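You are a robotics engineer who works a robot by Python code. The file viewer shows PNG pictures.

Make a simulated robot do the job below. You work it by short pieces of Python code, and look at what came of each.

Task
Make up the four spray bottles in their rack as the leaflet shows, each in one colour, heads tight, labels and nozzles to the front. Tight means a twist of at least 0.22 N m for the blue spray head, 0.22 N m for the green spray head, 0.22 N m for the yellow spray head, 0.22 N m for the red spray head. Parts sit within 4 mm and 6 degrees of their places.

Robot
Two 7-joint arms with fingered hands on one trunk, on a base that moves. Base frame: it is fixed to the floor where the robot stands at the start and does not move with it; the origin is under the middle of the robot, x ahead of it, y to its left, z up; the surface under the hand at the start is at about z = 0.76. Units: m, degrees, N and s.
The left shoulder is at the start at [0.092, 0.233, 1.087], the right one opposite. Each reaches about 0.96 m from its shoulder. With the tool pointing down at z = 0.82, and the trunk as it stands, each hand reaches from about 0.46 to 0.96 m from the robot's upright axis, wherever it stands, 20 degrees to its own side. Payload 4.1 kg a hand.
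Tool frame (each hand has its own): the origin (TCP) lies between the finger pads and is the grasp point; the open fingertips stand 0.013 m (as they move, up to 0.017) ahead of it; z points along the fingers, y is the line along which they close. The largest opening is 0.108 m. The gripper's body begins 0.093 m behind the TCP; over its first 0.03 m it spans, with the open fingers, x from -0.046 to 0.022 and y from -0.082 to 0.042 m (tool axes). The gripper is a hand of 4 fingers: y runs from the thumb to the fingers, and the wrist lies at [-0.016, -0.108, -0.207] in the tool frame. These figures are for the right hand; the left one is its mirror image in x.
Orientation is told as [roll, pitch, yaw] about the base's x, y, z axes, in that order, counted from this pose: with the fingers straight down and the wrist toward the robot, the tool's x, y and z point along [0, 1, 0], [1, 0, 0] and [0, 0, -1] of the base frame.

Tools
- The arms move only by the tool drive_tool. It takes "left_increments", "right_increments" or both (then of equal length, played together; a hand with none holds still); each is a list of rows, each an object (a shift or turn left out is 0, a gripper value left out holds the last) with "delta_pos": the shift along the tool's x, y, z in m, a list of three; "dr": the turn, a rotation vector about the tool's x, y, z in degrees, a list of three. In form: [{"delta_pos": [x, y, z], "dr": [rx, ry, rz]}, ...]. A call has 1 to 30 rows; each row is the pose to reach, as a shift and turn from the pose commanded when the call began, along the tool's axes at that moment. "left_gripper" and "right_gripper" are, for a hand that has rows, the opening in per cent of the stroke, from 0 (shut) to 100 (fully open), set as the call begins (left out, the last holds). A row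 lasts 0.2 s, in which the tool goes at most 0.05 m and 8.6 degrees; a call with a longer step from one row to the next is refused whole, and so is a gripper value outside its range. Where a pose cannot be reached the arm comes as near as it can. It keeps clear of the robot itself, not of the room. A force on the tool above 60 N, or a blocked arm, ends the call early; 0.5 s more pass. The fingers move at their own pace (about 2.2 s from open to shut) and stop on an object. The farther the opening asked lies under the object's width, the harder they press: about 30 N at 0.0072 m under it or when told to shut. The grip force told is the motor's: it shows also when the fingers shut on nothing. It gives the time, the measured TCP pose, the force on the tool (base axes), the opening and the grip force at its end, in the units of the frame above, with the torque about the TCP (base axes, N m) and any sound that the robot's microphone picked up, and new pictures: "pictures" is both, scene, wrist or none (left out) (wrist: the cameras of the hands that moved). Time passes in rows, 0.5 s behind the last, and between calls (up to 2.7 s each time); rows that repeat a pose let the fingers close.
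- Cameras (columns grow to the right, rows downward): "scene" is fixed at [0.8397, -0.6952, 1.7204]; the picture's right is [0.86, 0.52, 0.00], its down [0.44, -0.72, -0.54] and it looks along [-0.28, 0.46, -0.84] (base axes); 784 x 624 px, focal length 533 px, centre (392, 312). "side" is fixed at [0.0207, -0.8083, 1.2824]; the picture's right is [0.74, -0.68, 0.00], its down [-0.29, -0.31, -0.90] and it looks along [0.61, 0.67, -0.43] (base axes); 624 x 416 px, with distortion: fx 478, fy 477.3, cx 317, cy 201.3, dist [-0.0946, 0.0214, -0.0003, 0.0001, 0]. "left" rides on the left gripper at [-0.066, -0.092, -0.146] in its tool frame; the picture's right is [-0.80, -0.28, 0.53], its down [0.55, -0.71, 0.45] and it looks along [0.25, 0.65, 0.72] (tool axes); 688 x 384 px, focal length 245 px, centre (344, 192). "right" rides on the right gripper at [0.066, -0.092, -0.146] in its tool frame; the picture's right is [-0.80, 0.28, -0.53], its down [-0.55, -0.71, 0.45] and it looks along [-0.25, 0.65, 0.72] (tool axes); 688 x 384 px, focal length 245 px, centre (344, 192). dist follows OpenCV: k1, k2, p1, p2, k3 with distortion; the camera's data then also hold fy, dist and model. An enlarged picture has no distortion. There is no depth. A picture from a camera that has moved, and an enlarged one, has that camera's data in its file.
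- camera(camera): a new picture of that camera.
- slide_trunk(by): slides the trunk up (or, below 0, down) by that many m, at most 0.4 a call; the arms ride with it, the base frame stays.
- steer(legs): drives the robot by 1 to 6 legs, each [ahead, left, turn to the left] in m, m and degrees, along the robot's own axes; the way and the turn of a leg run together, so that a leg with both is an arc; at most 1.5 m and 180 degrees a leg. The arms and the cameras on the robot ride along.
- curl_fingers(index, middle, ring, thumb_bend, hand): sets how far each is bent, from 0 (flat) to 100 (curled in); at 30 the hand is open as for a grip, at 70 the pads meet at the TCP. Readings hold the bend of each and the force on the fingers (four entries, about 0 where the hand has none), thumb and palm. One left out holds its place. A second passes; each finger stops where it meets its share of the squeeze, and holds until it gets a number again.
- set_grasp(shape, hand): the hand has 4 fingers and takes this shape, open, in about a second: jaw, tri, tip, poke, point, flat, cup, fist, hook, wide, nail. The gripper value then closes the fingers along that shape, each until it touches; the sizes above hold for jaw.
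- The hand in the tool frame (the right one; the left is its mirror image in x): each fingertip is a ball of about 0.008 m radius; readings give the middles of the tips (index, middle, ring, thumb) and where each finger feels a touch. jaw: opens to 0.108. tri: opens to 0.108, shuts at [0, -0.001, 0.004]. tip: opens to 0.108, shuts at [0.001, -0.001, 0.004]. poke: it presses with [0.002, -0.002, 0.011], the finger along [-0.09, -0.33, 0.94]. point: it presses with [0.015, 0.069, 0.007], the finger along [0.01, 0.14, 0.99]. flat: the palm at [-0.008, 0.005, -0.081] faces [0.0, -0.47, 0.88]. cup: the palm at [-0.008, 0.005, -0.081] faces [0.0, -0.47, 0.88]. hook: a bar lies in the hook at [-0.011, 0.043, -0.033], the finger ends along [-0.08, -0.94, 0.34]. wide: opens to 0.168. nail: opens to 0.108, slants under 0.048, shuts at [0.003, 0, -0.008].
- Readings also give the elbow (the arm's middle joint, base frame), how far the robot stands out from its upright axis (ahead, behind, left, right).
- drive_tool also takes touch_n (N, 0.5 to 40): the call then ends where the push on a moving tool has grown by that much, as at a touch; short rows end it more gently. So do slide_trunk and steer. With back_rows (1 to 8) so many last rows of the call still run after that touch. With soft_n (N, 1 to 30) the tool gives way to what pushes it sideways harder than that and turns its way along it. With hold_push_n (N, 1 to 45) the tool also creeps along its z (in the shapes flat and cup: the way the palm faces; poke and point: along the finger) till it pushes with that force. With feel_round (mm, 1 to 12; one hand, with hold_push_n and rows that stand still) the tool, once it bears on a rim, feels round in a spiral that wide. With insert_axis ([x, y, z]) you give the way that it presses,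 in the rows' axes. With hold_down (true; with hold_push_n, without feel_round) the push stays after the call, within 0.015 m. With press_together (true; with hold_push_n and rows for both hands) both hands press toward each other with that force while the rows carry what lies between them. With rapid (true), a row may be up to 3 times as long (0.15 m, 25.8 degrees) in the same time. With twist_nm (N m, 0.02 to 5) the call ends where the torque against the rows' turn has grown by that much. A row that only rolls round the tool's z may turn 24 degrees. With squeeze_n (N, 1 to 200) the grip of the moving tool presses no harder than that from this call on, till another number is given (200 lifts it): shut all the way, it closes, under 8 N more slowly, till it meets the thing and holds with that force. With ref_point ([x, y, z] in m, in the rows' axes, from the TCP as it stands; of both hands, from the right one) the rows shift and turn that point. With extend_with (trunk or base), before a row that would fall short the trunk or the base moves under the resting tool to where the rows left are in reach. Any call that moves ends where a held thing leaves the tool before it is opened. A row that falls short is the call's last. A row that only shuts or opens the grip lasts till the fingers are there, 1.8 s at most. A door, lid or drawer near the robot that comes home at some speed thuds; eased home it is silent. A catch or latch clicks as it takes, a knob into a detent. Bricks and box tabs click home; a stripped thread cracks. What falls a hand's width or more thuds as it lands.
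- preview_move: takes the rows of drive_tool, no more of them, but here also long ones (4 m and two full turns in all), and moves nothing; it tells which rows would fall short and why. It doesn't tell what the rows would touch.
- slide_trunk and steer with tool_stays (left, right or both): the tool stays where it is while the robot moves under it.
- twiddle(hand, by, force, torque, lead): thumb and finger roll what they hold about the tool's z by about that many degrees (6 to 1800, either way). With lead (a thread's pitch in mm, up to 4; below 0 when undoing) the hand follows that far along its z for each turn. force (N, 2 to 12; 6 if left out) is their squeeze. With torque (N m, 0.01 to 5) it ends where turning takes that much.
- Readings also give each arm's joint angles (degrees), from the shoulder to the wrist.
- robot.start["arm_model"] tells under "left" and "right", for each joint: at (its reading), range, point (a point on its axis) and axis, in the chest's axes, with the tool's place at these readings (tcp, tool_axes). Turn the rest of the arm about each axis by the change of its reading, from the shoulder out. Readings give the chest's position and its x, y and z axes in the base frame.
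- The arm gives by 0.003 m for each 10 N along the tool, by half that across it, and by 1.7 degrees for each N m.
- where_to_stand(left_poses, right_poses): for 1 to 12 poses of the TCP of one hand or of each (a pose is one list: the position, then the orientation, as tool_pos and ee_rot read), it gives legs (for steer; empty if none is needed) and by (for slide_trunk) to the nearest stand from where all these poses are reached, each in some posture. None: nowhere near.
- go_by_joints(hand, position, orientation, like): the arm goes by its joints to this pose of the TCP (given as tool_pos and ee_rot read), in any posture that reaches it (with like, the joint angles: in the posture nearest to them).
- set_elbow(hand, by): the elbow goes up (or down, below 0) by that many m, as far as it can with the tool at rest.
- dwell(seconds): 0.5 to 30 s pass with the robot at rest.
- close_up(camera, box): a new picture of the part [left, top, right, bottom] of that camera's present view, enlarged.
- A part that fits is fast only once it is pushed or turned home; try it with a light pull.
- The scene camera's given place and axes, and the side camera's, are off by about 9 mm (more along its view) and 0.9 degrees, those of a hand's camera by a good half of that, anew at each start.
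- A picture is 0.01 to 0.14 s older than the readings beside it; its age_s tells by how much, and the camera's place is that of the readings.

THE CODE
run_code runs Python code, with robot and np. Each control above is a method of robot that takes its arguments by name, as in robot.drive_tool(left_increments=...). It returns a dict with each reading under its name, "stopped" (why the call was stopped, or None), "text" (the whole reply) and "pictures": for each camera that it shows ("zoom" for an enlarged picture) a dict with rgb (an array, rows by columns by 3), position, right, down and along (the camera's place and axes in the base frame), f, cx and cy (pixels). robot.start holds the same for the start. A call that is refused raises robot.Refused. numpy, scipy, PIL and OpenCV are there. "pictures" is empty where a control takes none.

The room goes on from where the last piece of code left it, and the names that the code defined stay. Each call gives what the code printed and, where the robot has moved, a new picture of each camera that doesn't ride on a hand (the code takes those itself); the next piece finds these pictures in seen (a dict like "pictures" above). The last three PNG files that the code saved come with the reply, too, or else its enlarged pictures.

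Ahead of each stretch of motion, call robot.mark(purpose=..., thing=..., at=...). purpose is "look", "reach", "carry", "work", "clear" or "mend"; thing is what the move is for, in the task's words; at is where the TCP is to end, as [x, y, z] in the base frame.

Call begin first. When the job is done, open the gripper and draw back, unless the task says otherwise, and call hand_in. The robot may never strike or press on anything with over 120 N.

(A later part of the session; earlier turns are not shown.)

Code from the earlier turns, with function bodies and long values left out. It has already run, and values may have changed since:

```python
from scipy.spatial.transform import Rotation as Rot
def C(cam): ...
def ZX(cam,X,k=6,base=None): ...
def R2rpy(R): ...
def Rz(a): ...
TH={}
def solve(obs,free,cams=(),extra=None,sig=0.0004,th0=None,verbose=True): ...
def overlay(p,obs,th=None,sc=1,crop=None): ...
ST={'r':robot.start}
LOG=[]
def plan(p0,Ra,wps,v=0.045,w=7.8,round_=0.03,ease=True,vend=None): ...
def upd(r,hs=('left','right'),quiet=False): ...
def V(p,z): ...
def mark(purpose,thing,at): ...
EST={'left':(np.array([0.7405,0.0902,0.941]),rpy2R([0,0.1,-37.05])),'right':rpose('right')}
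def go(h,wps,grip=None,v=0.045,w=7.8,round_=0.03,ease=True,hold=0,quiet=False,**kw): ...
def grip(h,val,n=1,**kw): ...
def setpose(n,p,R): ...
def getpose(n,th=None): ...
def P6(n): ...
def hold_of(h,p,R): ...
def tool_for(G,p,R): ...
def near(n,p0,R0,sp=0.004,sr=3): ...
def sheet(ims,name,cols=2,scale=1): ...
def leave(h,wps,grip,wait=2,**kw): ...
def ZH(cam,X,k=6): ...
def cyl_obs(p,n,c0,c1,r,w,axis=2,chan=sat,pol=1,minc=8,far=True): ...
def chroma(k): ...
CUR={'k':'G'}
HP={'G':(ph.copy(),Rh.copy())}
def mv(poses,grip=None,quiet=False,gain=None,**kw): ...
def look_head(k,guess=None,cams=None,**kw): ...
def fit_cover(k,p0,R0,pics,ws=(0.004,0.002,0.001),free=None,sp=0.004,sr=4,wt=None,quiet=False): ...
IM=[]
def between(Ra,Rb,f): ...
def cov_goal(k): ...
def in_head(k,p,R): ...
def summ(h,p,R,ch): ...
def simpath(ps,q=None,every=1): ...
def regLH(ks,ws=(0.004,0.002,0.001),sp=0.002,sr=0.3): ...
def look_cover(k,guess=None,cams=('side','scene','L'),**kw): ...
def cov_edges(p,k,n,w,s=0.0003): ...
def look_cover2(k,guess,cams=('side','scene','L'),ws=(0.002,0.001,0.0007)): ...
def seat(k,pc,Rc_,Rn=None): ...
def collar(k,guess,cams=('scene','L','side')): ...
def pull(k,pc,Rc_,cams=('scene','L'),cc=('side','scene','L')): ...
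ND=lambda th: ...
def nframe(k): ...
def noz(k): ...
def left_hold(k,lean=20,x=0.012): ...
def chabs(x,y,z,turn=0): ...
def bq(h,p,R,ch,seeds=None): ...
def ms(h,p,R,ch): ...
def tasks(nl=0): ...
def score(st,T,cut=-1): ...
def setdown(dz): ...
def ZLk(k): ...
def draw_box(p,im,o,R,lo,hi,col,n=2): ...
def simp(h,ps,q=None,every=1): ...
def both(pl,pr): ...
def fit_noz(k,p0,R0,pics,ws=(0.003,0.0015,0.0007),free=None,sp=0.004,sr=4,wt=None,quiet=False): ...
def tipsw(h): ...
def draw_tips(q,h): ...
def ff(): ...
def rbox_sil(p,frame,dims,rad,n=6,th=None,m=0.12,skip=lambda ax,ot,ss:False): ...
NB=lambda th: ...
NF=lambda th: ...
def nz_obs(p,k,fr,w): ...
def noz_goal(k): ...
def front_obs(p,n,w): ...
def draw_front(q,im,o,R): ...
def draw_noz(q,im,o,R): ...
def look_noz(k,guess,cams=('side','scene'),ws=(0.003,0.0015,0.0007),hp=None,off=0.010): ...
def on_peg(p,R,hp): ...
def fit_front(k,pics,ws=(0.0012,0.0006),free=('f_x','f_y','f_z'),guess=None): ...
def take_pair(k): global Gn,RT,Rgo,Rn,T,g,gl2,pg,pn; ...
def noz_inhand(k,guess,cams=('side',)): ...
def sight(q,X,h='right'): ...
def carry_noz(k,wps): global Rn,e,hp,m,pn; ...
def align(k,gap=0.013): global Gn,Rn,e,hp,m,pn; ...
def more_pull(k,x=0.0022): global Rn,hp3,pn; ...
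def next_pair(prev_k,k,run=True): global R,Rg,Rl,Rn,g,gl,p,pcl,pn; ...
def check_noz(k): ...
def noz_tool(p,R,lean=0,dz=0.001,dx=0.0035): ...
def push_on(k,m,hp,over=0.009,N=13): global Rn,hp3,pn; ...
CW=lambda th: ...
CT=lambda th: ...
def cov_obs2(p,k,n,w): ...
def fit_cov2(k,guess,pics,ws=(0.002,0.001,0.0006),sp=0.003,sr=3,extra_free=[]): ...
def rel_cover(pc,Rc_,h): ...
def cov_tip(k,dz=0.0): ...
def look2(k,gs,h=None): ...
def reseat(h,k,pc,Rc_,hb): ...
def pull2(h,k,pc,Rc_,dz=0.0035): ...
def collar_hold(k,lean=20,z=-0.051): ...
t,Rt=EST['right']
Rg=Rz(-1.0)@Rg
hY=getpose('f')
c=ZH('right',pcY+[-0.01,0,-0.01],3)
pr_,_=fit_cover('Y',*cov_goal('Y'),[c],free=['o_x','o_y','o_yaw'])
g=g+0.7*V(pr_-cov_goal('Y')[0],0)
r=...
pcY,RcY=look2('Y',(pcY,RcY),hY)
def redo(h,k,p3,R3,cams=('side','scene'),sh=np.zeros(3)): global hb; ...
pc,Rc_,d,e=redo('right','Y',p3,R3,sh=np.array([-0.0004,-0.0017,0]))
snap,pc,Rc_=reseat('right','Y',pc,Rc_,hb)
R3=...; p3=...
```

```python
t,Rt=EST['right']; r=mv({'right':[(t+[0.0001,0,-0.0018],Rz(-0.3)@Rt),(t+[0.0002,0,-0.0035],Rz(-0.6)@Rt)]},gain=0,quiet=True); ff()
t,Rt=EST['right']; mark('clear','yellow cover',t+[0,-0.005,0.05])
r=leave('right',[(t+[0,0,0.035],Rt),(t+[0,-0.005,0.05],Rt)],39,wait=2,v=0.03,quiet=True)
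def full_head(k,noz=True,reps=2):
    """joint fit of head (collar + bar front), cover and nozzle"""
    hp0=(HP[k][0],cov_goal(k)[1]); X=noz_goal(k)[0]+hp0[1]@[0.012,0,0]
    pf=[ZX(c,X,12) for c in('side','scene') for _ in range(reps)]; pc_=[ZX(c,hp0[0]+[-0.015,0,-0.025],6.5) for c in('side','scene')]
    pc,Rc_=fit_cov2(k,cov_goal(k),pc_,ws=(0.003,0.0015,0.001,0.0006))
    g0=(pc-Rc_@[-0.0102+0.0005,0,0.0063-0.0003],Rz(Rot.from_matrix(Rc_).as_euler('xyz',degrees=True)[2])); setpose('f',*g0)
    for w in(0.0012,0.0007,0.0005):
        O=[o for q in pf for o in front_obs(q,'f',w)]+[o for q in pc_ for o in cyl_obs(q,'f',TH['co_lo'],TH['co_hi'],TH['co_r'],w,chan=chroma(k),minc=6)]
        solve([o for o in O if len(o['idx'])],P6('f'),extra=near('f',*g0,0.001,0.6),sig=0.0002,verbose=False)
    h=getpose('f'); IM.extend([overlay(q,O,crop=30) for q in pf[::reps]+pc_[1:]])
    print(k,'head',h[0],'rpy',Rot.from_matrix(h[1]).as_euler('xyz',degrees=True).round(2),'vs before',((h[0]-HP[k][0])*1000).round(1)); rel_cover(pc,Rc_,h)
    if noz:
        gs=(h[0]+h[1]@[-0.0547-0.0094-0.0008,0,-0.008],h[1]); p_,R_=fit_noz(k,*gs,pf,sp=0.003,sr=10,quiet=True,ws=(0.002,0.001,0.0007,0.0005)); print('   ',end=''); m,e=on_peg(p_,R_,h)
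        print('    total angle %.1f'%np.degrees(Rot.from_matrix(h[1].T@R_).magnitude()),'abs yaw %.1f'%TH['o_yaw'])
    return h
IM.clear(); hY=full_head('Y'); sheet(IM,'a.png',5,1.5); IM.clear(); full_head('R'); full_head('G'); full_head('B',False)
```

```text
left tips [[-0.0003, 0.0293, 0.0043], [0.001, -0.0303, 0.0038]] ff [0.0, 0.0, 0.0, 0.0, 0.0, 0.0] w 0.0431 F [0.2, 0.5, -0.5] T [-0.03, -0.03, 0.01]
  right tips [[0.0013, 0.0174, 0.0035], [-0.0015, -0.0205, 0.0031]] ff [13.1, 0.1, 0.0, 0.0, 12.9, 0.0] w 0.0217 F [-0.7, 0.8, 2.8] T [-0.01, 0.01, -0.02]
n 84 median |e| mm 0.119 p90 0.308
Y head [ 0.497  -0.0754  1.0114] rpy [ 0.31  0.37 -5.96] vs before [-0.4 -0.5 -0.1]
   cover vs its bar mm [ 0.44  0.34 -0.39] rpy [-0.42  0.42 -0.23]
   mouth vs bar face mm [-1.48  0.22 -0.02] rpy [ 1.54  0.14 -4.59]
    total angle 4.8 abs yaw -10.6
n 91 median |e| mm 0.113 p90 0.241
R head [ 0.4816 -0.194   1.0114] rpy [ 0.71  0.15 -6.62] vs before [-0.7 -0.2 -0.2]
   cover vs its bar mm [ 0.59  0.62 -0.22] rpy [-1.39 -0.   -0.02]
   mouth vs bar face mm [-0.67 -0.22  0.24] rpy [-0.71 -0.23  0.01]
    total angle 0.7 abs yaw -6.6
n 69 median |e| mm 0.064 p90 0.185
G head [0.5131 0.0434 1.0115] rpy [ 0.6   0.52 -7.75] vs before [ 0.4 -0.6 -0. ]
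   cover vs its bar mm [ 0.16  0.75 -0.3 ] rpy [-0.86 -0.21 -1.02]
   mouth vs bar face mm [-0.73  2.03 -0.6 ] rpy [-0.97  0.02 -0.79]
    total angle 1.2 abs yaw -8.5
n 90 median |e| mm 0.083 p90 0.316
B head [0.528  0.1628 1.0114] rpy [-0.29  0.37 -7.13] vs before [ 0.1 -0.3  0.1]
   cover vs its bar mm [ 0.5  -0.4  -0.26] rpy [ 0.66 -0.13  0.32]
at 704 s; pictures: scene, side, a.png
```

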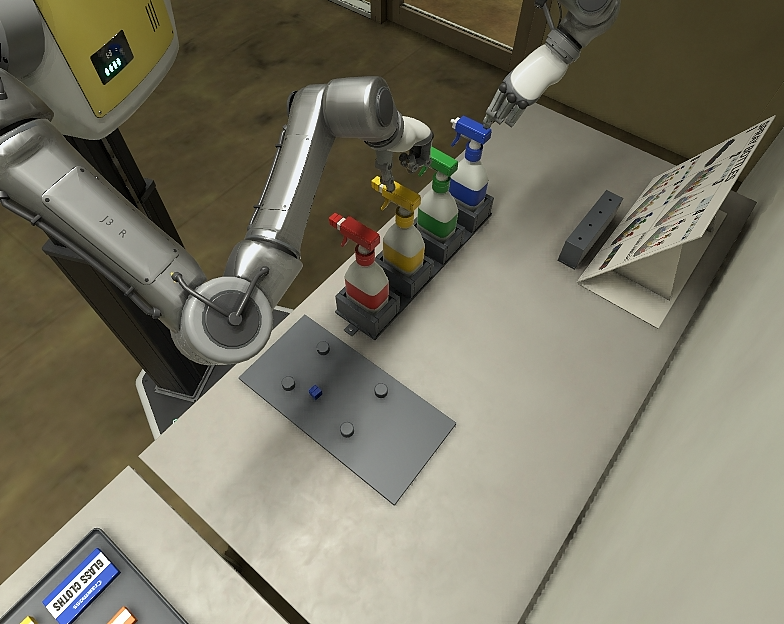

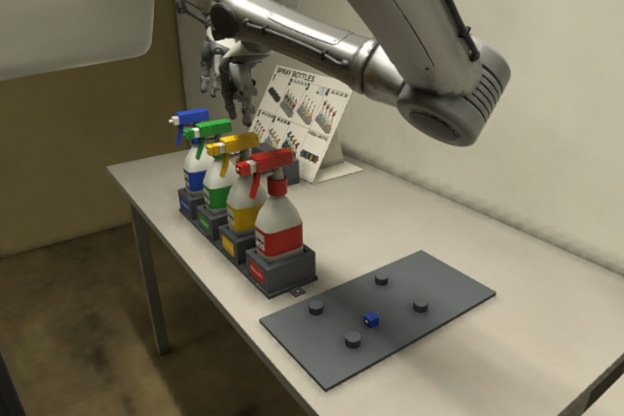

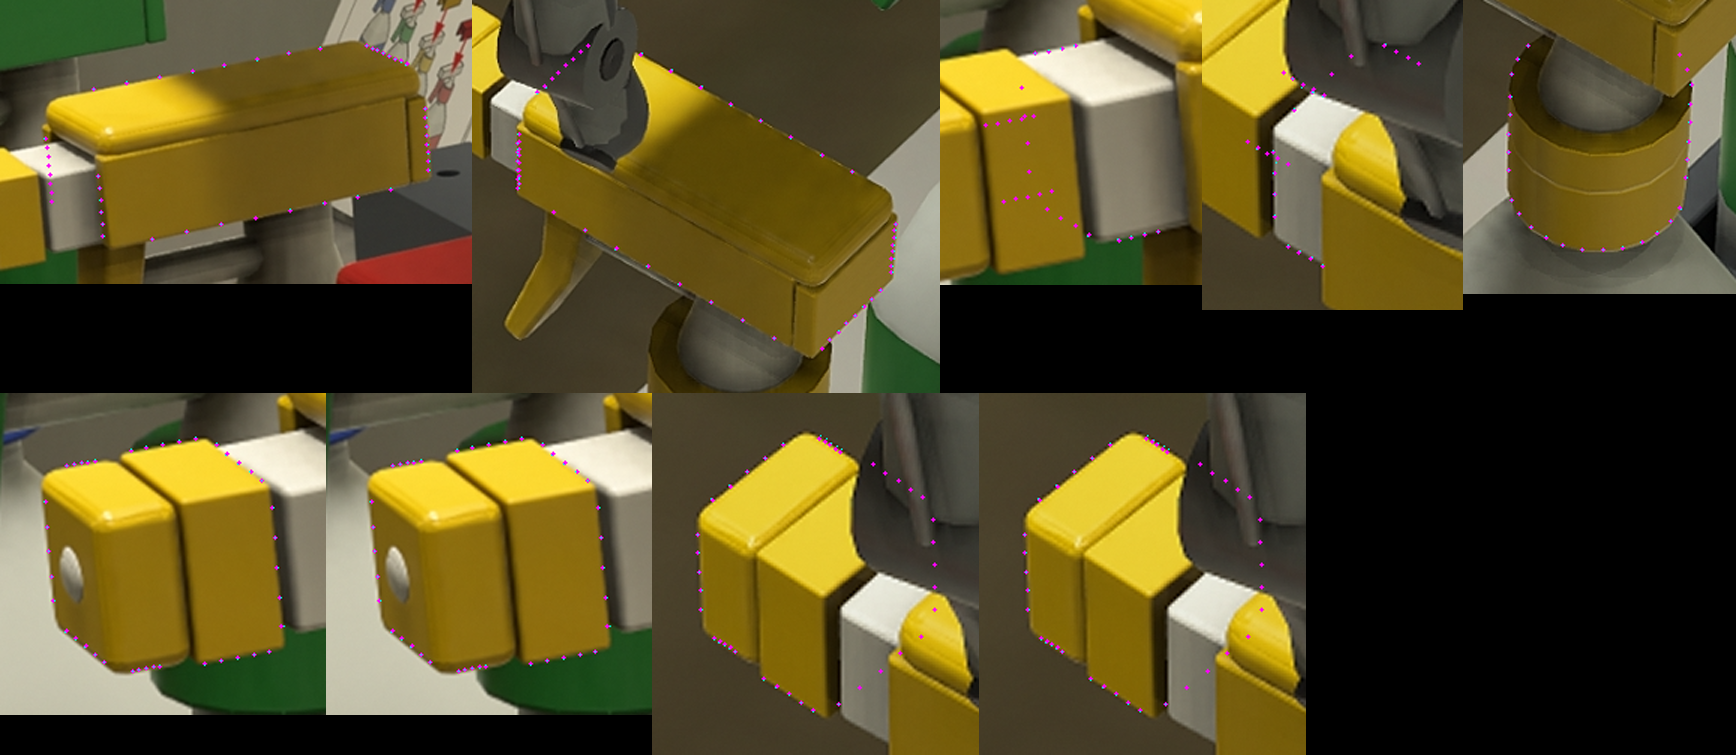

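```python
pics=[C(c) for c in ('scene','side','left','right')]
sheet(pics,'s0.png',2,1.0)
print(HP)
```

```text
{'G': (array([0.5128, 0.044 , 1.0115]), array([[ 0.9879,  0.1552,  0.0031],
       [-0.1553,  0.9879,  0.0037],
       [-0.0025, -0.0042,  1.    ]])), 'B': (array([0.5279, 0.1631, 1.0114]), array([[ 0.9907,  0.1357,  0.0063],
       [-0.1357,  0.9907,  0.004 ],
       [-0.0057, -0.0048,  1.    ]])), 'Y': (array([ 0.4974, -0.0748,  1.0115]), array([[ 0.9926,  0.1218,  0.0036],
       [-0.1218,  0.9926,  0.0002],
       [-0.0036, -0.0006,  1.    ]])), 'R': (array([ 0.4823, -0.1938,  1.0115]), array([[ 0.9904,  0.1379,  0.003 ],
       [-0.1379,  0.9904, -0.0021],
       [-0.0032,  0.0017,  1.    ]]))}
at 704 s; pictures: s0.png
```

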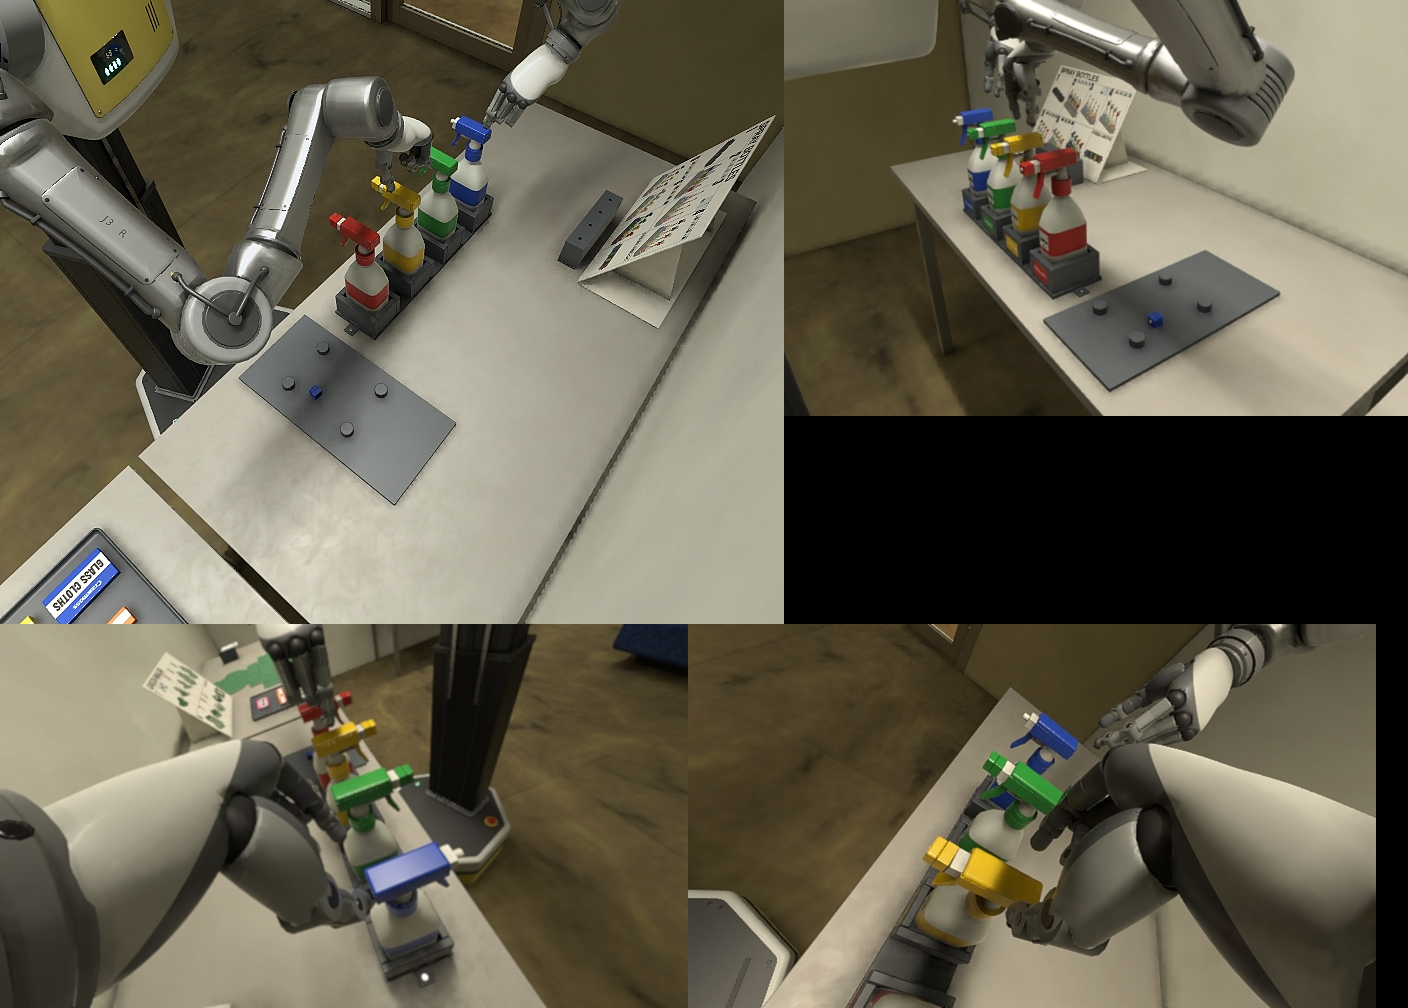

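```python
k='B'
p,R=noz(k); g,Rg=noz_tool(p,R,dx=0.003); Rg=Rz(-2.5)@Rg; gl,Rl=collar_hold(k)
print(p,g,R2rpy(Rg),gl,R2rpy(Rl))
t,Rt=EST['right']; tl,Rtl=EST['left']
w=[(np.array([0.475,-0.16,1.068]),between(Rt,Rg,0.1)),(np.array([0.465,-0.27,1.06]),between(Rt,Rg,0.3)),(g+[-0.3*(g[0]-0.48),0.02,0.13],between(Rt,Rg,0.9)),(g+[0,0,0.03],Rg)]
pr=plan(t,Rt,w,round_=0.025)
pl=plan(tl,Rtl,[(gl-Rl[:,2]*0.022,Rl)],v=0.012)
print(len(pr),len(pl),both(pl+[(gl,Rl)],pr+[(g,Rg)])[:200]); simp('right',pr+[(g,Rg)],every=3); simp('left',pl+[(gl,Rl)],every=3)
print(list(ST['r'].keys()))
sh=[(i,l.get('left_grasp',l.get('left_shape')),l.get('right_grasp',l.get('right_shape'))) for i,l in enumerate(LOG)]
print(ST['r']['text'])
print({k_:round(v,4) for k_,v in TH.items() if k_[:2] in('co','cv','ba','nz')})
```

```text
[ 0.4988 -0.4081  0.778 ] [ 0.502  -0.4074  0.7827] [ 0.     0.    74.296] [0.529  0.1619 0.9639] [-20.       0.     -97.8013]
13 9 every row is in reach
left fingertips at the last pose, as now bent (base frame): [[0.522, 0.134, 0.96], [0.554, 0.163, 1.009], [0.574, 0.164, 1.011], [0.533, 0.192, 0.961]]
right fingertips at the la
r [ 0.485 -0.098  1.062] [ 44.  24. -64. 121.  36. -74.  27.] 0.0 [ 0.49 -0.54  1.17] 0.142
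r [ 0.469 -0.221  1.064] [ 34.  40. -60. 137.  36. -73.  26.] 0.0 [ 0.46 -0.66  1.18] 0.168
r [ 0.478 -0.319  0.999] [ 21.  53. -58. 137.  33. -58.  17.] 0.0 [ 0.39 -0.76  1.19] 0.177
r [ 0.496 -0.39   0.896] [ 12.  57. -59. 123.  33. -40.   8.] 0.0 [ 0.34 -0.8   1.2 ] 0.198
r [ 0.502 -0.407  0.813] [ 10.  53. -62. 109.  33. -30.   1.] 0.0 [ 0.33 -0.78  1.17] 0.211
r [ 0.502 -0.407  0.783] [ 10.  50. -63. 104.  34. -27.  -1.] 0.0 [ 0.33 -0.77  1.16] 0.215
l [0.562 0.158 1.057] [ 70.  45. -76.  53. 125. -97. -88.] 0.0 [0.35 0.2  1.36] 0.15
l [0.551 0.159 1.027] [ 67.  44. -76.  53. 124. -94. -90.] 0.0 [0.34 0.2  1.35] 0.12
l [0.54  0.16  0.995] [ 65.  44. -77.  52. 123. -92. -92.] 0.0 [0.34 0.2  1.33] 0.089
l [0.529 0.162 0.964] [ 62.  42. -77.  51. 122. -91. -94.] 0.0 [0.33 0.19 1.31] 0.061
['stopped', 'text', 't', 'left_tool_pos', 'left_ee_rot', 'left_wrist_force', 'left_torque', 'left_width', 'left_gripper_force', 'left_shape', 'left_bend', 'left_finger forces', 'left_fingertips', 'left_joint angles', 'left_elbow', 'right_tool_pos', 'right_ee_rot', 'right_wrist_force', 'right_torque', 'right_width', 'right_gripper_force', 'right_shape', 'right_bend', 'right_finger forces', 'right_fingertips', 'right_joint angles', 'right_elbow', "right joints allow a turn about the tool's z of", 'trunk travel left (down, up)', 'robot x, y, heading', 'stands out', 'chest position', 'chest axes', 'pictures']
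t: 704.5
left_tool_pos: [0.5637, 0.1574, 1.0621]
left_ee_rot: [-20.3, -0.2, -97.9]
left_wrist_force: [-0.4, 0.1, 0.5]
left_torque: [0.01, 0.0, 0.01]
left_width: 0.0431
left_gripper_force: 0.0
left_shape: tip
left_bend: [54.0, 93.0, 95.0, 54.0]
left_finger forces: [0.1, 0.1, 0.1, 0.0, 0.1, 0.0]
left_fingertips: [[-0.0003, 0.0293, 0.0043], [0.0092, -0.0041, -0.051], [0.028, -0.0079, -0.0602], [0.001, -0.0303, 0.0038]]
left_joint angles: [70.0, 45.4, -75.6, 53.5, 125.7, -96.9, -88.0]
left_elbow: [0.3412, 0.1983, 1.3683]
right_tool_pos: [0.4873, -0.0779, 1.0591]
right_ee_rot: [-0.1, -0.1, 79.9]
right_wrist_force: [-1.0, 0.5, 0.1]
right_torque: [0.0, 0.0, -0.02]
right_width: 0.0409
right_gripper_force: 0.0
right_shape: tip
right_bend: [54.0, 93.0, 95.0, 55.0]
right_finger forces: [0.1, 0.0, 0.0, 0.0, 0.0, 0.0]
right_fingertips: [[0.0, 0.0286, 0.0048], [-0.0094, -0.0038, -0.0513], [-0.027, -0.0081, -0.0607], [-0.0019, -0.0292, 0.0032]]
right_joint angles: [45.1, 21.1, -64.2, 117.2, 35.5, -73.2, 26.6]
right_elbow: [0.4867, -0.5172, 1.1733]
right joints allow a turn about the tool's z of: [70.0, -210.0]
trunk travel left (down, up): [-0.924, 0.016]
robot x, y, heading: [0.05, -0.3162, 16.1]
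stands out: [0.807, 0.289, 0.485, 0.379]
chest position: [0.0528, -0.3141, 1.4153]
chest axes: [[0.962, 0.2731, -0.0046], [-0.2731, 0.962, -0.001], [0.0041, 0.0022, 1.0]]
{'co_x': 0.0, 'co_r': np.float64(0.0177), 'co_lo': np.float64(-0.0675), 'co_hi': np.float64(-0.04), 'cv_L': np.float64(0.035), 'cv_W': np.float64(0.0129), 'cv_H': np.float64(0.0219), 'cv_z': np.float64(0.7831), 'nz_L': np.float64(0.0188), 'nz_W': np.float64(0.0178), 'nz_H': np.float64(0.0171), 'nz_z': np.float64(0.778), 'nz_r': np.float64(0.0026), 'nz_s': -0.0007, 'nz_F': np.float64(0.0181), 'cv_r': 0.002, 'cv_in': 0.0003, 'cv_t': np.float64(0.002)}
at 704 s; pictures: scene, side
```

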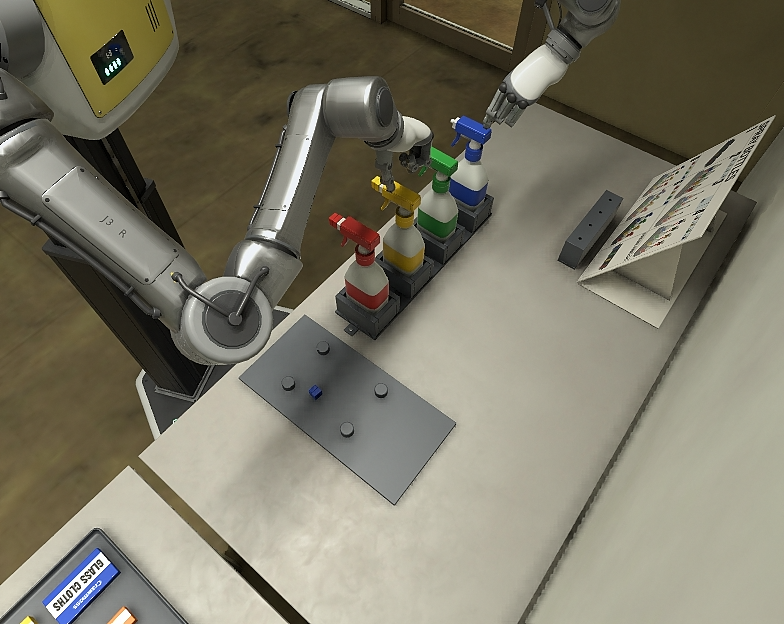

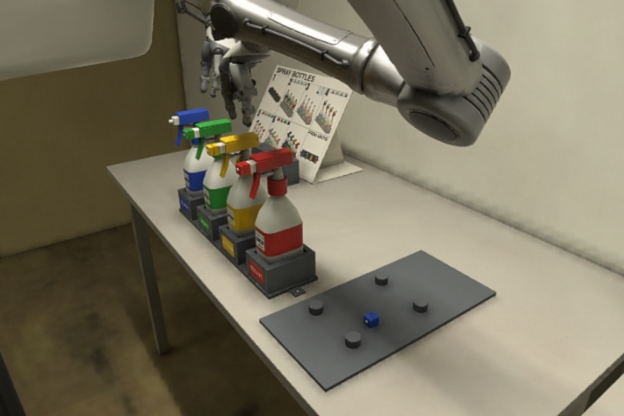

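```python
seen_=set()
for l in LOG:
    for h in('left','right'):
        if l.get(h+'_shape') in('tri','jaw'):
            key=(h,l[h+'_shape'],round(l[h+'_width'],2))
            if key not in seen_:
                seen_.add(key); print(key,l['t'],l[h+'_bend'],l[h+'_fingertips'],l[h+'_finger forces'],l[h+'_ee_rot'])
```

```text
('left', 'jaw', 0.11) 3.6 [30.0, 30.0, 30.0, 30.0] [[-0.0097, 0.0608, 0.0047], [0.01, 0.0619, 0.0043], [0.0278, 0.0618, -0.0004], [0.0072, -0.0611, 0.0021]] [0.0, 0.1, 0.0, 0.1, 0.0, 0.0] [0.1, 0.2, 0.0]
('right', 'jaw', 0.11) 3.6 [30.0, 30.0, 30.0, 30.0] [[0.0095, 0.0601, 0.0038], [-0.0102, 0.0623, 0.0039], [-0.0275, 0.0619, -0.0003], [-0.0072, -0.0608, 0.002]] [0.1, 0.0, 0.1, 0.1, 0.1, 0.0] [0.0, 0.2, 0.0]
('left', 'tri', 0.11) 4.5 [30.0, 30.0, 93.0, 31.0] [[-0.0101, 0.0607, 0.004], [0.01, 0.0619, 0.0043], [0.0259, -0.0069, -0.0561], [0.0072, -0.0611, 0.0021]] [0.0, 0.1, 0.0, 0.0, 0.0, 0.0] [0.1, 0.2, 0.0]
('left', 'tri', 0.06) 7.0 [48.0, 48.0, 95.0, 49.0] [[-0.0092, 0.0373, 0.0036], [0.0102, 0.0369, 0.0046], [0.0268, -0.007, -0.0608], [0.0039, -0.0379, 0.0032]] [0.0, 0.0, 0.0, 0.0, 0.1, 0.0] [0.0, -0.3, -37.0]
('left', 'tri', 0.04) 8.2 [53.0, 53.0, 95.0, 52.0] [[-0.0097, 0.0302, 0.005], [0.009, 0.0297, 0.0049], [0.0268, -0.007, -0.0608], [0.003, -0.0318, 0.0029]] [0.0, 0.0, 0.0, 0.0, 0.1, 0.0] [-0.1, 0.1, -37.1]
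('left', 'tri', 0.02) 10.1 [66.0, 64.0, 98.0, 62.0] [[-0.0092, 0.0133, 0.0042], [0.0102, 0.0158, 0.0044], [0.0259, -0.0074, -0.0657], [0.0007, -0.019, 0.0033]] [8.8, 10.0, 0.0, 0.0, 17.9, 0.0] [-0.1, 0.1, -37.1]
('left', 'tri', 0.05) 21.2 [51.0, 51.0, 95.0, 50.0] [[-0.0087, 0.0331, 0.0041], [0.0094, 0.0334, 0.0044], [0.0265, -0.0081, -0.0598], [0.0031, -0.0351, 0.0031]] [0.0, 0.1, 0.0, 0.0, 0.0, 0.0] [0.1, -0.1, -30.2]
('right', 'tri', 0.11) 49.9 [30.0, 30.0, 93.0, 31.0] [[0.0106, 0.0614, 0.004], [-0.0102, 0.0623, 0.0039], [-0.0273, -0.0073, -0.0568], [-0.0072, -0.0608, 0.002]] [0.1, 0.0, 0.0, 0.1, 0.0, 0.0] [0.0, 0.1, 0.0]
('right', 'tri', 0.05) 55.8 [52.0, 53.0, 95.0, 52.0] [[0.0088, 0.0307, 0.005], [-0.0095, 0.0316, 0.0041], [-0.0274, -0.0081, -0.0589], [-0.0031, -0.0312, 0.0026]] [0.1, 0.0, 0.0, 0.0, 0.0, 0.1] [-0.1, 0.0, 20.1]
('right', 'tri', 0.02) 57.7 [66.0, 64.0, 97.0, 61.0] [[0.0099, 0.0127, 0.0036], [-0.0096, 0.0172, 0.0038], [-0.027, -0.0077, -0.063], [-0.0012, -0.0183, 0.0024]] [5.3, 5.3, 0.1, 0.0, 11.7, 0.1] [-0.1, 0.0, 20.1]
('right', 'tri', 0.03) 143.2 [57.0, 57.0, 95.0, 57.0] [[0.0081, 0.0243, 0.0048], [-0.01, 0.0265, 0.0047], [-0.027, -0.0078, -0.0599], [-0.0018, -0.025, 0.0028]] [0.1, 0.1, 0.0, 0.1, 0.1, 0.0] [-0.5, -0.1, 82.7]
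('right', 'tri', 0.01) 145.3 [66.0, 66.0, 100.0, 65.0] [[0.0095, 0.0133, 0.0041], [-0.0087, 0.0133, 0.0042], [-0.0273, -0.0058, -0.0691], [0.0002, -0.0149, 0.0022]] [9.8, 9.1, 0.0, 0.1, 18.8, 0.0] [-0.5, -0.1, 82.7]
('right', 'tri', 0.04) 214.8 [58.0, 57.0, 95.0, 57.0] [[0.0088, 0.0244, 0.0043], [-0.0098, 0.0248, 0.0041], [-0.0262, -0.007, -0.0597], [-0.002, -0.0261, 0.003]] [0.1, 0.0, 0.0, 0.0, 0.0, 0.0] [-0.2, 0.0, 82.3]
('right', 'tri', 0.0) 306.8 [66.0, 74.0, 98.0, 71.0] [[0.0108, 0.0057, 0.0057], [-0.0095, -0.0063, 0.0002], [-0.0268, -0.0078, -0.0643], [0.0022, -0.0009, 0.0006]] [0.0, 0.1, 0.0, 0.1, 0.0, 0.0] [-0.1, -0.4, 169.8]
at 704 s; pictures: none, as the robot has not moved
```

```python
mark('reach','blue spray head (to steady it by the collar)',gl)
r=upd(robot.set_grasp(shape='tri',hand='left'),quiet=True); ff()
mark('reach','blue nozzle',g)
pl=plan(tl,Rtl,[(gl-Rl[:,2]*0.020,Rl)],v=0.0085); print(len(pl),len(pr))
r=mv({'left':pl,'right':pr},{'left':58,'right':30}); ff()
IM.clear()
c=ZH('right',p,5); pn,Rn=fit_noz(k,p,R,[c],free=['o_x','o_y','o_yaw'])
cl=ZH('left',HP[k][0]+[-0.005,0,-0.035],2.5)
X=HP[k][0]+[0,0,-0.03]
sheet([c,draw_tips(cl,'left'),draw_tips(ZX('side',X,6),'left'),draw_tips(ZX('scene',X,6),'left')]+IM,'a.png',3,0.8)
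```

```text
left tips [[-0.0089, 0.0593, 0.0047], [0.0065, -0.061, 0.0015]] ff [0.0, 0.0, 0.1, 0.0, 0.1, 0.1] w 0.1026 F [0.1, -0.2, -0.2] T [0.01, -0.01, -0.02]
  right tips [[0.0, 0.0286, 0.0048], [-0.0019, -0.0292, 0.0032]] ff [0.0, 0.0, 0.1, 0.0, 0.0, 0.0] w 0.0409 F [-0.7, 0.3, -1.0] T [0.0, 0.0, -0.01]
12 13
left pos [0.5347 0.1604 0.9831] rot [-20.3, -0.1, -97.9] F [0.1, -0.1, -0.4] T [-0.01, -0.01, -0.02] w 0.0624 gf 0.0 ff [0.0, 0.1, 0.0, 0.0, 0.0, 0.0]
right pos [ 0.501  -0.406   0.8107] rot [0.2, 0.3, 74.0] F [-0.6, 0.2, 0.3] T [0.02, 0.03, 0.04] w 0.0314 gf 0.0 ff [0.0, 0.1, 0.0, 0.0, 0.0, 0.1]
t 709.2 stopped: None ["left joints allow a turn about the tool's z of: [20.0, -270.0]", "right joints allow a turn about the tool's z of: [100.0, -250.0]"]
  est [0.5355 0.1608 0.9826] [-20.12  -0.03 -97.86] meas-tgt [-0.6 -0.5 -0.2] fk-est [-1.8 -0.1  3.3] q [63.7, 43.6, -76.7, 52.1, 123.1, -91.8, -92.6]
  est [ 0.5014 -0.4069  0.8119] [ 0.08  0.11 74.2 ] meas-tgt [-1.3  1.1 -1.6] fk-est [-1.2  0.8  1.9] q [9.6, 51.9, -61.5, 109.6, 32.3, -31.4, 1.7]
  left tips [[-0.0089, 0.0391, 0.004], [0.0032, -0.0397, 0.003]] ff [0.0, 0.1, 0.0, 0.0, 0.0, 0.0] w 0.0624 F [0.1, -0.1, -0.4] T [-0.01, -0.01, -0.02]
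  right tips [[-0.0005, 0.0242, 0.0054], [-0.0024, -0.0245, 0.0036]] ff [0.0, 0.1, 0.0, 0.0, 0.0, 0.1] w 0.0314 F [-0.6, 0.2, 0.3] T [0.02, 0.03, 0.04]
n 35 median |e| mm 0.067 p90 0.144
nozzle [ 0.4988 -0.4083  0.778 ] rpy [  0.     0.   -13.09] vs guess [-0.  -0.1  0. ]
at 709 s; pictures: scene, side, a.png
```

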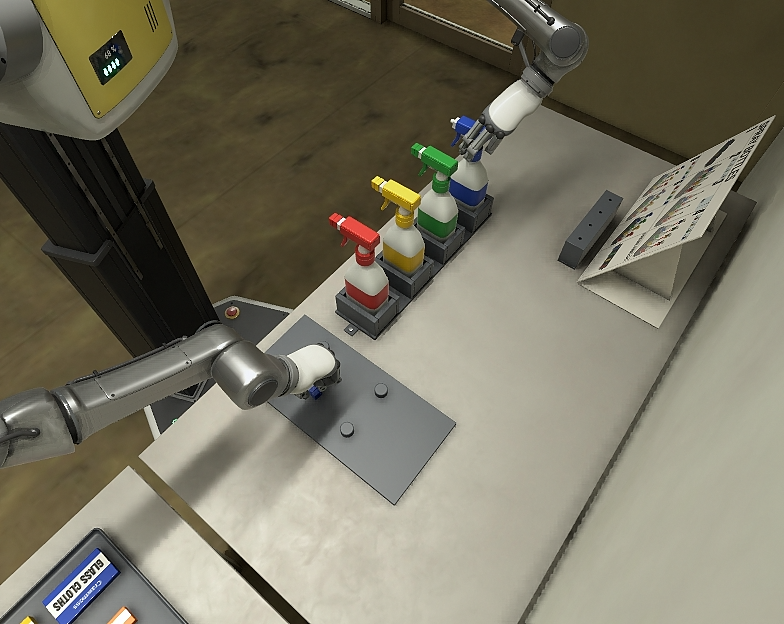

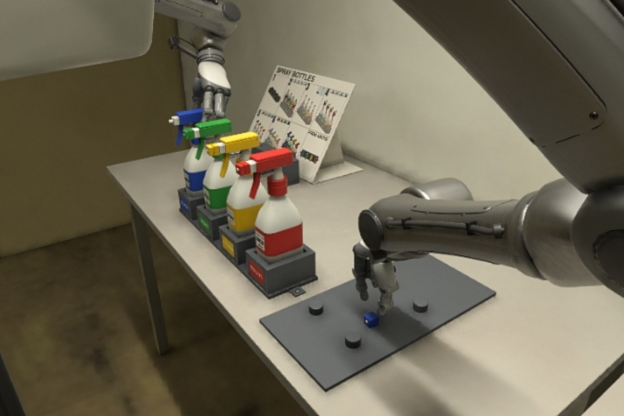

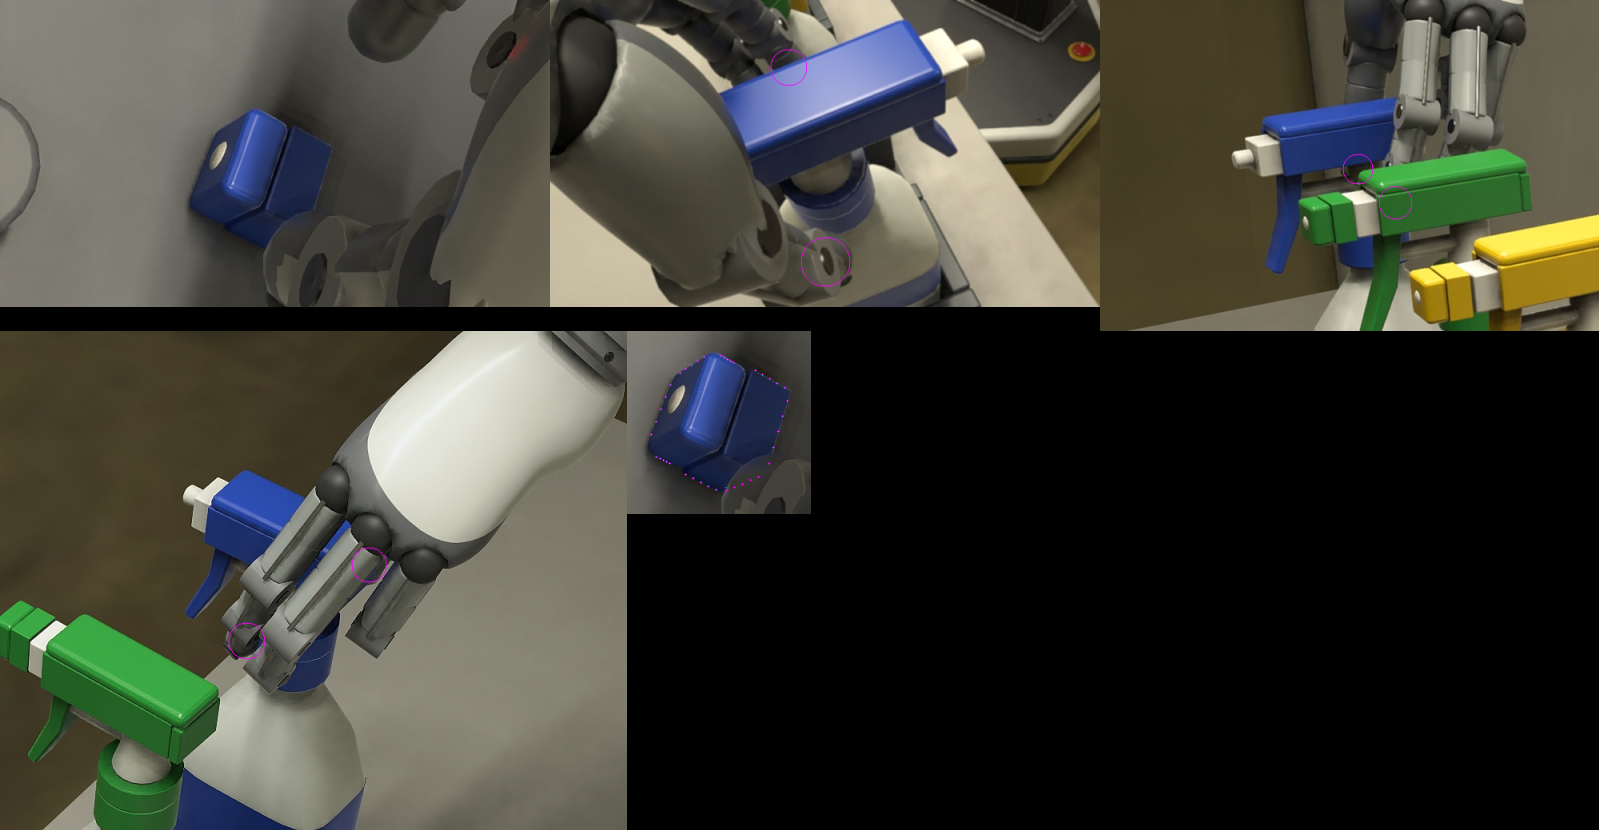

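```python
IM.clear()
cl=ZH('left',cov_goal('B')[0]+[-0.01,0,-0.01],2.5); pcl,Rcl=fit_cover('B',*cov_goal('B'),[cl],free=['o_x','o_y','o_yaw'],ws=(0.005,0.003,0.0015,0.001))
ims=list(IM); IM.clear()
for k_ in 'YRG': full_head(k_)
k='B'
X=noz_goal('Y')[0]+[0.012,0,0]
sheet(ims+[ZX('side',X,12),ZX('scene',X,12)],'b.png',3,0.9)
```

```text
n 23 median |e| mm 0.203 p90 0.462
cover [0.5187 0.1654 1.0177] rpy [ 0.    0.   -7.72] vs guess [1. 1. 0.]
n 90 median |e| mm 0.134 p90 0.395
Y head [ 0.4968 -0.0757  1.0114] rpy [ 0.53  0.24 -6.79] vs before [-0.6 -0.9 -0.1]
   cover vs its bar mm [ 0.6   0.31 -0.07] rpy [0.69 0.11 0.71]
   mouth vs bar face mm [-1.37 -0.16  0.15] rpy [ 0.97  0.18 -3.38]
    total angle 3.5 abs yaw -10.2
n 90 median |e| mm 0.134 p90 0.288
R head [ 0.4818 -0.1944  1.0114] rpy [ 1.13  0.53 -6.81] vs before [-0.5 -0.6 -0.1]
   cover vs its bar mm [ 0.28  0.94 -0.16] rpy [-1.24 -0.46  0.23]
   mouth vs bar face mm [-0.92  0.02 -0.31] rpy [-2.14 -0.09  0.37]
    total angle 2.2 abs yaw -6.4
n 92 median |e| mm 0.093 p90 0.241
G head [0.5127 0.0434 1.0114] rpy [ 0.64  0.09 -9.28] vs before [-0.1 -0.6 -0.1]
   cover vs its bar mm [ 0.65  0.42 -0.17] rpy [-0.59  0.08  0.58]
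   mouth vs bar face mm [-0.55 -0.05  0.09] rpy [-0.89  0.36  0.59]
    total angle 1.1 abs yaw -8.7
at 709 s; pictures: b.png
```

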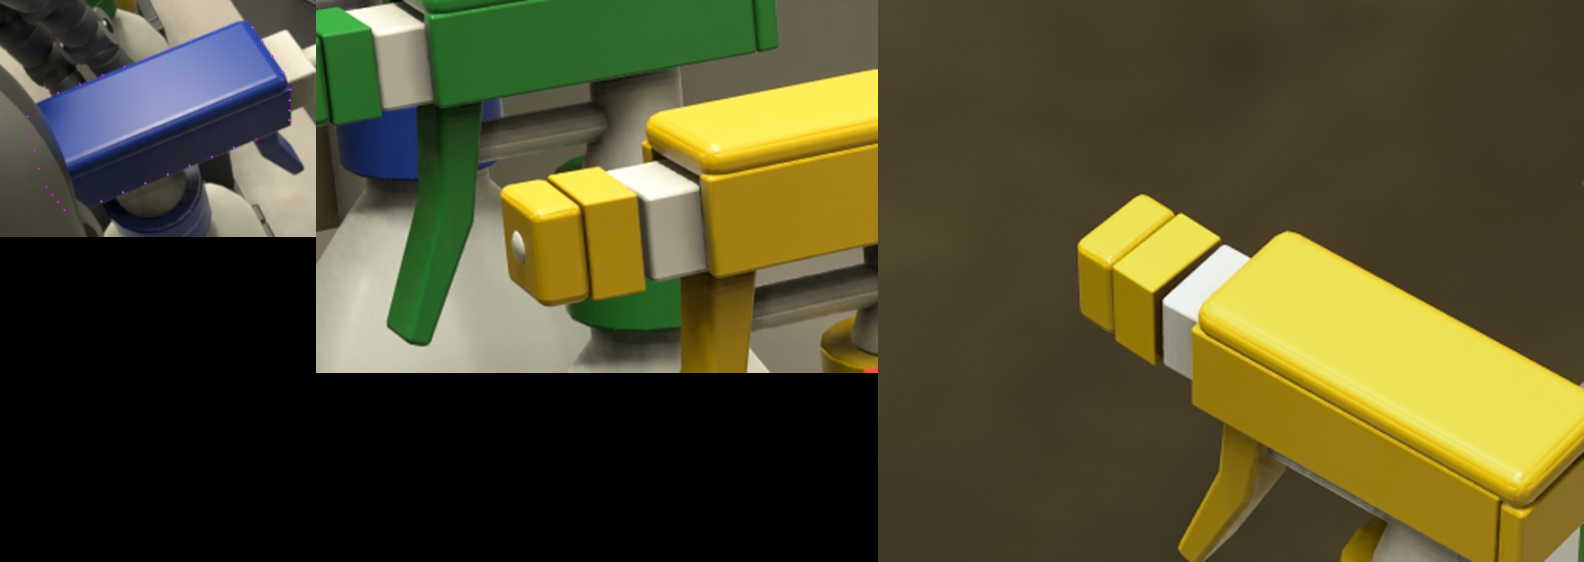

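```python
k='B'
g,_=noz_tool(0.3*p+0.7*pn,R); Rg=EST['right'][1]
gl2=gl+0.7*V(pcl-cov_goal(k)[0],0); Rl=EST['left'][1]
pr=plan(*EST['right'],[(g,Rg)],v=0.02); pl=plan(*EST['left'],[(gl2,Rl)],v=0.015)
r=mv({'left':pl,'right':pr},quiet=True); ff(); IM.clear()
c=ZH('right',p,5); p1,R1=fit_noz(k,pn,Rn,[c],free=['o_x','o_y','o_yaw'])
print('nozzle in tool',(hold_of('right',p1,R1)[0]*1000).round(1))
cl=ZH('left',HP[k][0]+[-0.005,0,-0.035],2.5); pcl2,_=fit_cover('B',*cov_goal('B'),[cl],free=['o_x','o_y','o_yaw'],ws=(0.005,0.003,0.0015,0.001))
Rc0=cov_goal('B')[1]; ax=pcl2+Rc0@[0.0102,0,-0.0063-0.051]
print('collar in left tool',(hold_of('left',ax,Rc0)[0]*1000).round(1),(hold_of('left',HP[k][0]+[0,0,-0.051],Rc0)[0]*1000).round(1))
X=HP[k][0]+[0,0,-0.03]
sheet([draw_tips(c,'right'),draw_tips(cl,'left'),draw_tips(ZX('side',X,6),'left'),draw_tips(ZX('scene',X,6),'left')]+IM,'a.png',3,0.8)
```

```text
left tips [[-0.0089, 0.0391, 0.004], [0.0032, -0.0397, 0.003]] ff [0.0, 0.0, 0.0, 0.0, 0.0, 0.0] w 0.0624 F [0.3, -0.4, -0.1] T [0.0, 0.0, -0.02]
  right tips [[-0.0005, 0.0242, 0.0054], [-0.0024, -0.0245, 0.0036]] ff [0.0, 0.0, 0.0, 0.1, 0.0, 0.0] w 0.0314 F [0.5, -0.8, 0.1] T [0.0, 0.0, -0.01]
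n 34 median |e| mm 0.109 p90 0.166
nozzle [ 0.499  -0.4085  0.778 ] rpy [  0.     0.   -13.93] vs guess [ 0.2 -0.2  0. ]
nozzle in tool [ 3.  -1.9  4.7]
n 23 median |e| mm 0.160 p90 0.528
cover [0.5181 0.1657 1.0177] rpy [ 0.    0.   -7.38] vs guess [0.3 1.2 0. ]
collar in left tool [-0.4 -1.5  3.8] [-0.5 -0.3  3.9]
at 710 s; pictures: scene, side, a.png
```

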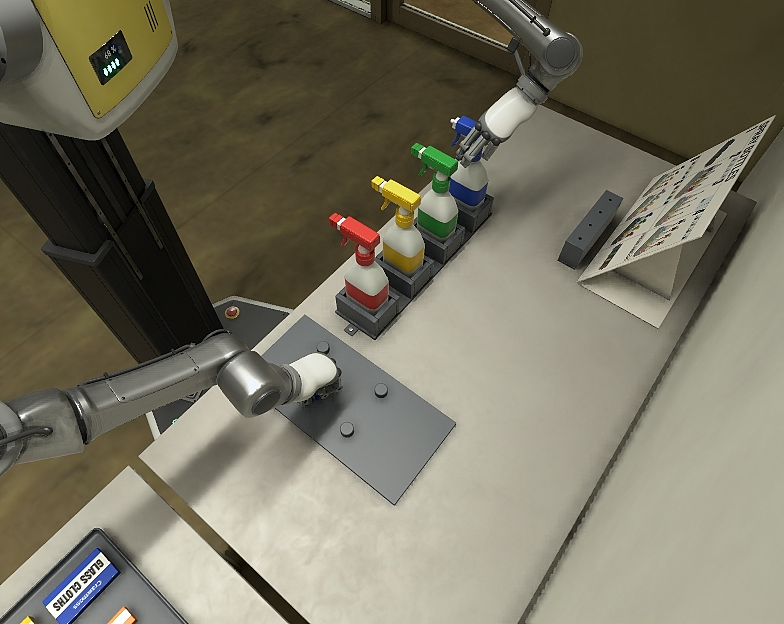

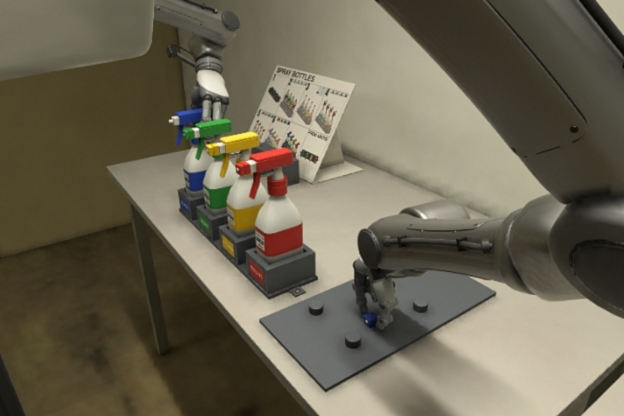

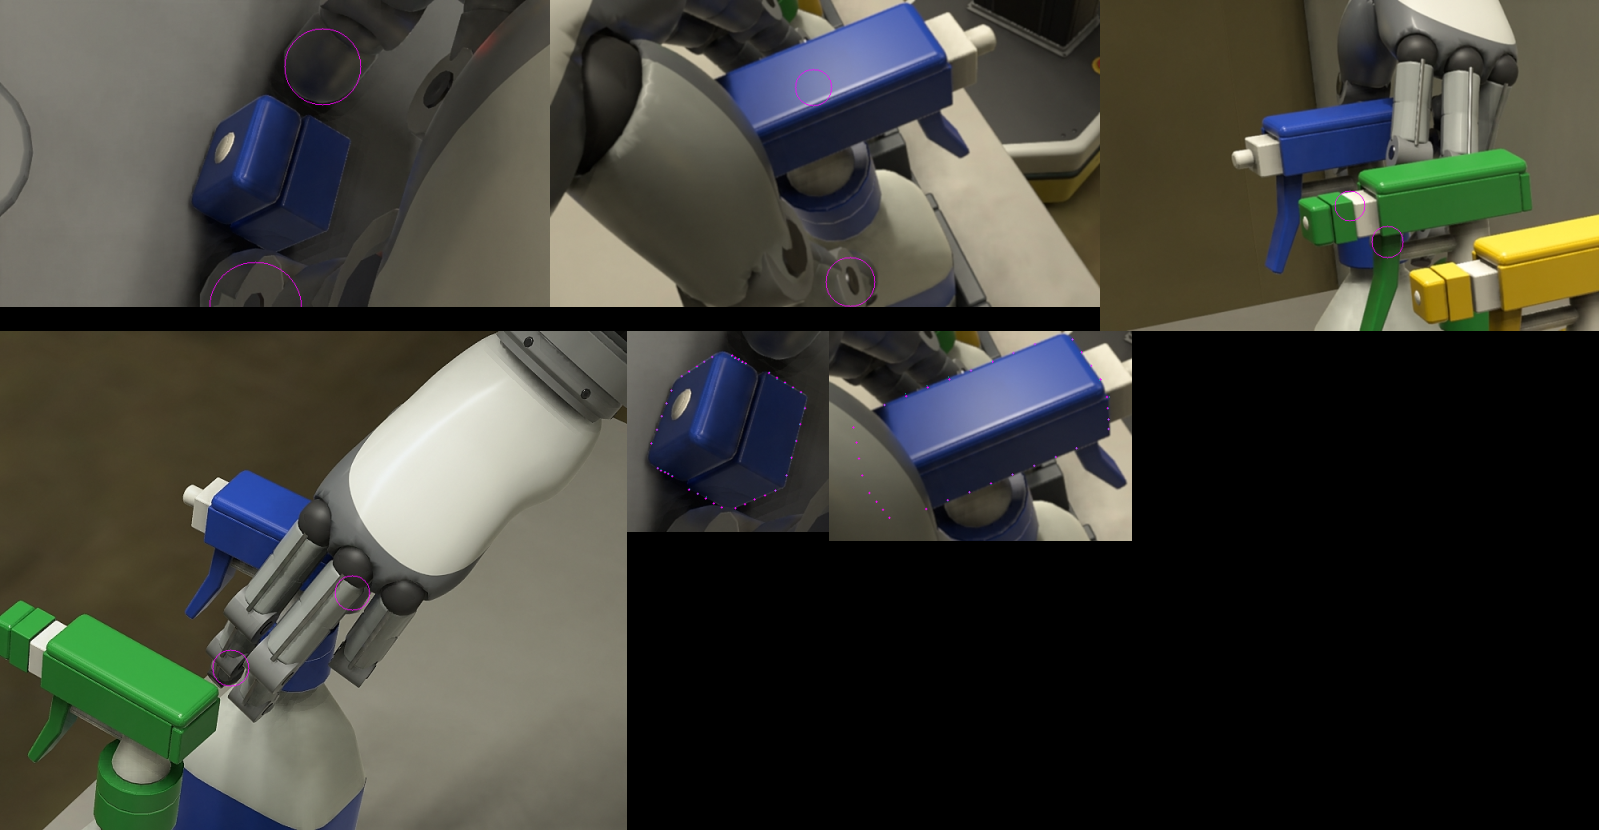

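```python
mark('work','blue spray head (steadied by the collar)',EST['left'][0])
r=mv({'left':[EST['left']]*3},{'left':0},squeeze_n=26,quiet=True); ff()
mark('reach','blue nozzle',EST['right'][0])
r=mv({'right':[EST['right']]*3},{'right':0},squeeze_n=14,quiet=True); ff()
if r['right_finger forces'][4]<6: r=upd(robot.dwell(seconds=0.5),quiet=True); ff()
print(r['left_fingertips'])
IM.clear(); s_=ZX('side',p,10); c=ZH('right',p,5); cl=ZH('left',HP[k][0]+[-0.005,0,-0.035],2.5)
pn,Rn=fit_noz(k,p,Rz(1.5)@R,[s_,c],wt={'right':0.0004})
Gn=hold_of('right',pn,Rn); print(Gn[0])
X=HP[k][0]+[0,0,-0.03]
sheet([draw_tips(s_,'right'),draw_tips(c,'right'),draw_tips(cl,'left'),ZX('side',X,6),ZX('scene',X,6)]+IM[:2],'a.png',3,0.8)
pg,Rgo=noz_goal(k); T,RT=tool_for(Gn,pg+Rgo@[-0.015,0,0],Rgo); print(T,R2rpy(RT))
```

```text
left tips [[-0.0105, 0.0184, 0.004], [0.0007, -0.0234, 0.0025]] ff [11.2, 9.7, 0.1, 0.1, 22.4, 0.0] w 0.0241 F [-0.8, -0.6, 0.2] T [-0.04, 0.0, -0.04]
  right tips [[-0.0005, 0.0242, 0.0054], [-0.0024, -0.0245, 0.0036]] ff [0.1, 0.0, 0.0, 0.0, 0.0, 0.0] w 0.0314 F [0.3, 0.3, 0.6] T [0.0, -0.03, -0.02]
  left tips [[-0.0105, 0.0184, 0.004], [0.0007, -0.0234, 0.0025]] ff [11.8, 11.1, 0.1, 0.0, 21.8, 0.0] w 0.0235 F [-0.7, 0.4, -1.1] T [-0.01, -0.04, 0.01]
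  right tips [[0.0009, 0.0122, 0.0037], [0.0001, -0.0161, 0.0027]] ff [12.7, 0.0, 0.0, 0.1, 12.9, 0.1] w 0.0133 F [-0.1, 0.2, 0.2] T [0.0, -0.03, 0.01]
[[-0.0105, 0.0184, 0.004], [0.0101, 0.0192, 0.0034], [0.0263, -0.004, -0.0708], [0.0007, -0.0234, 0.0025]]
n 54 median |e| mm 0.142 p90 0.303
nozzle [ 0.498  -0.4083  0.7787] rpy [ -1.19   0.79 -13.43] vs guess [-0.8 -0.2  0.8]
[ 0.004 -0.002  0.004]
[0.4537 0.1751 1.0074] [-0.6356 -1.0952 79.8212]
at 715 s; pictures: scene, side, a.png
```

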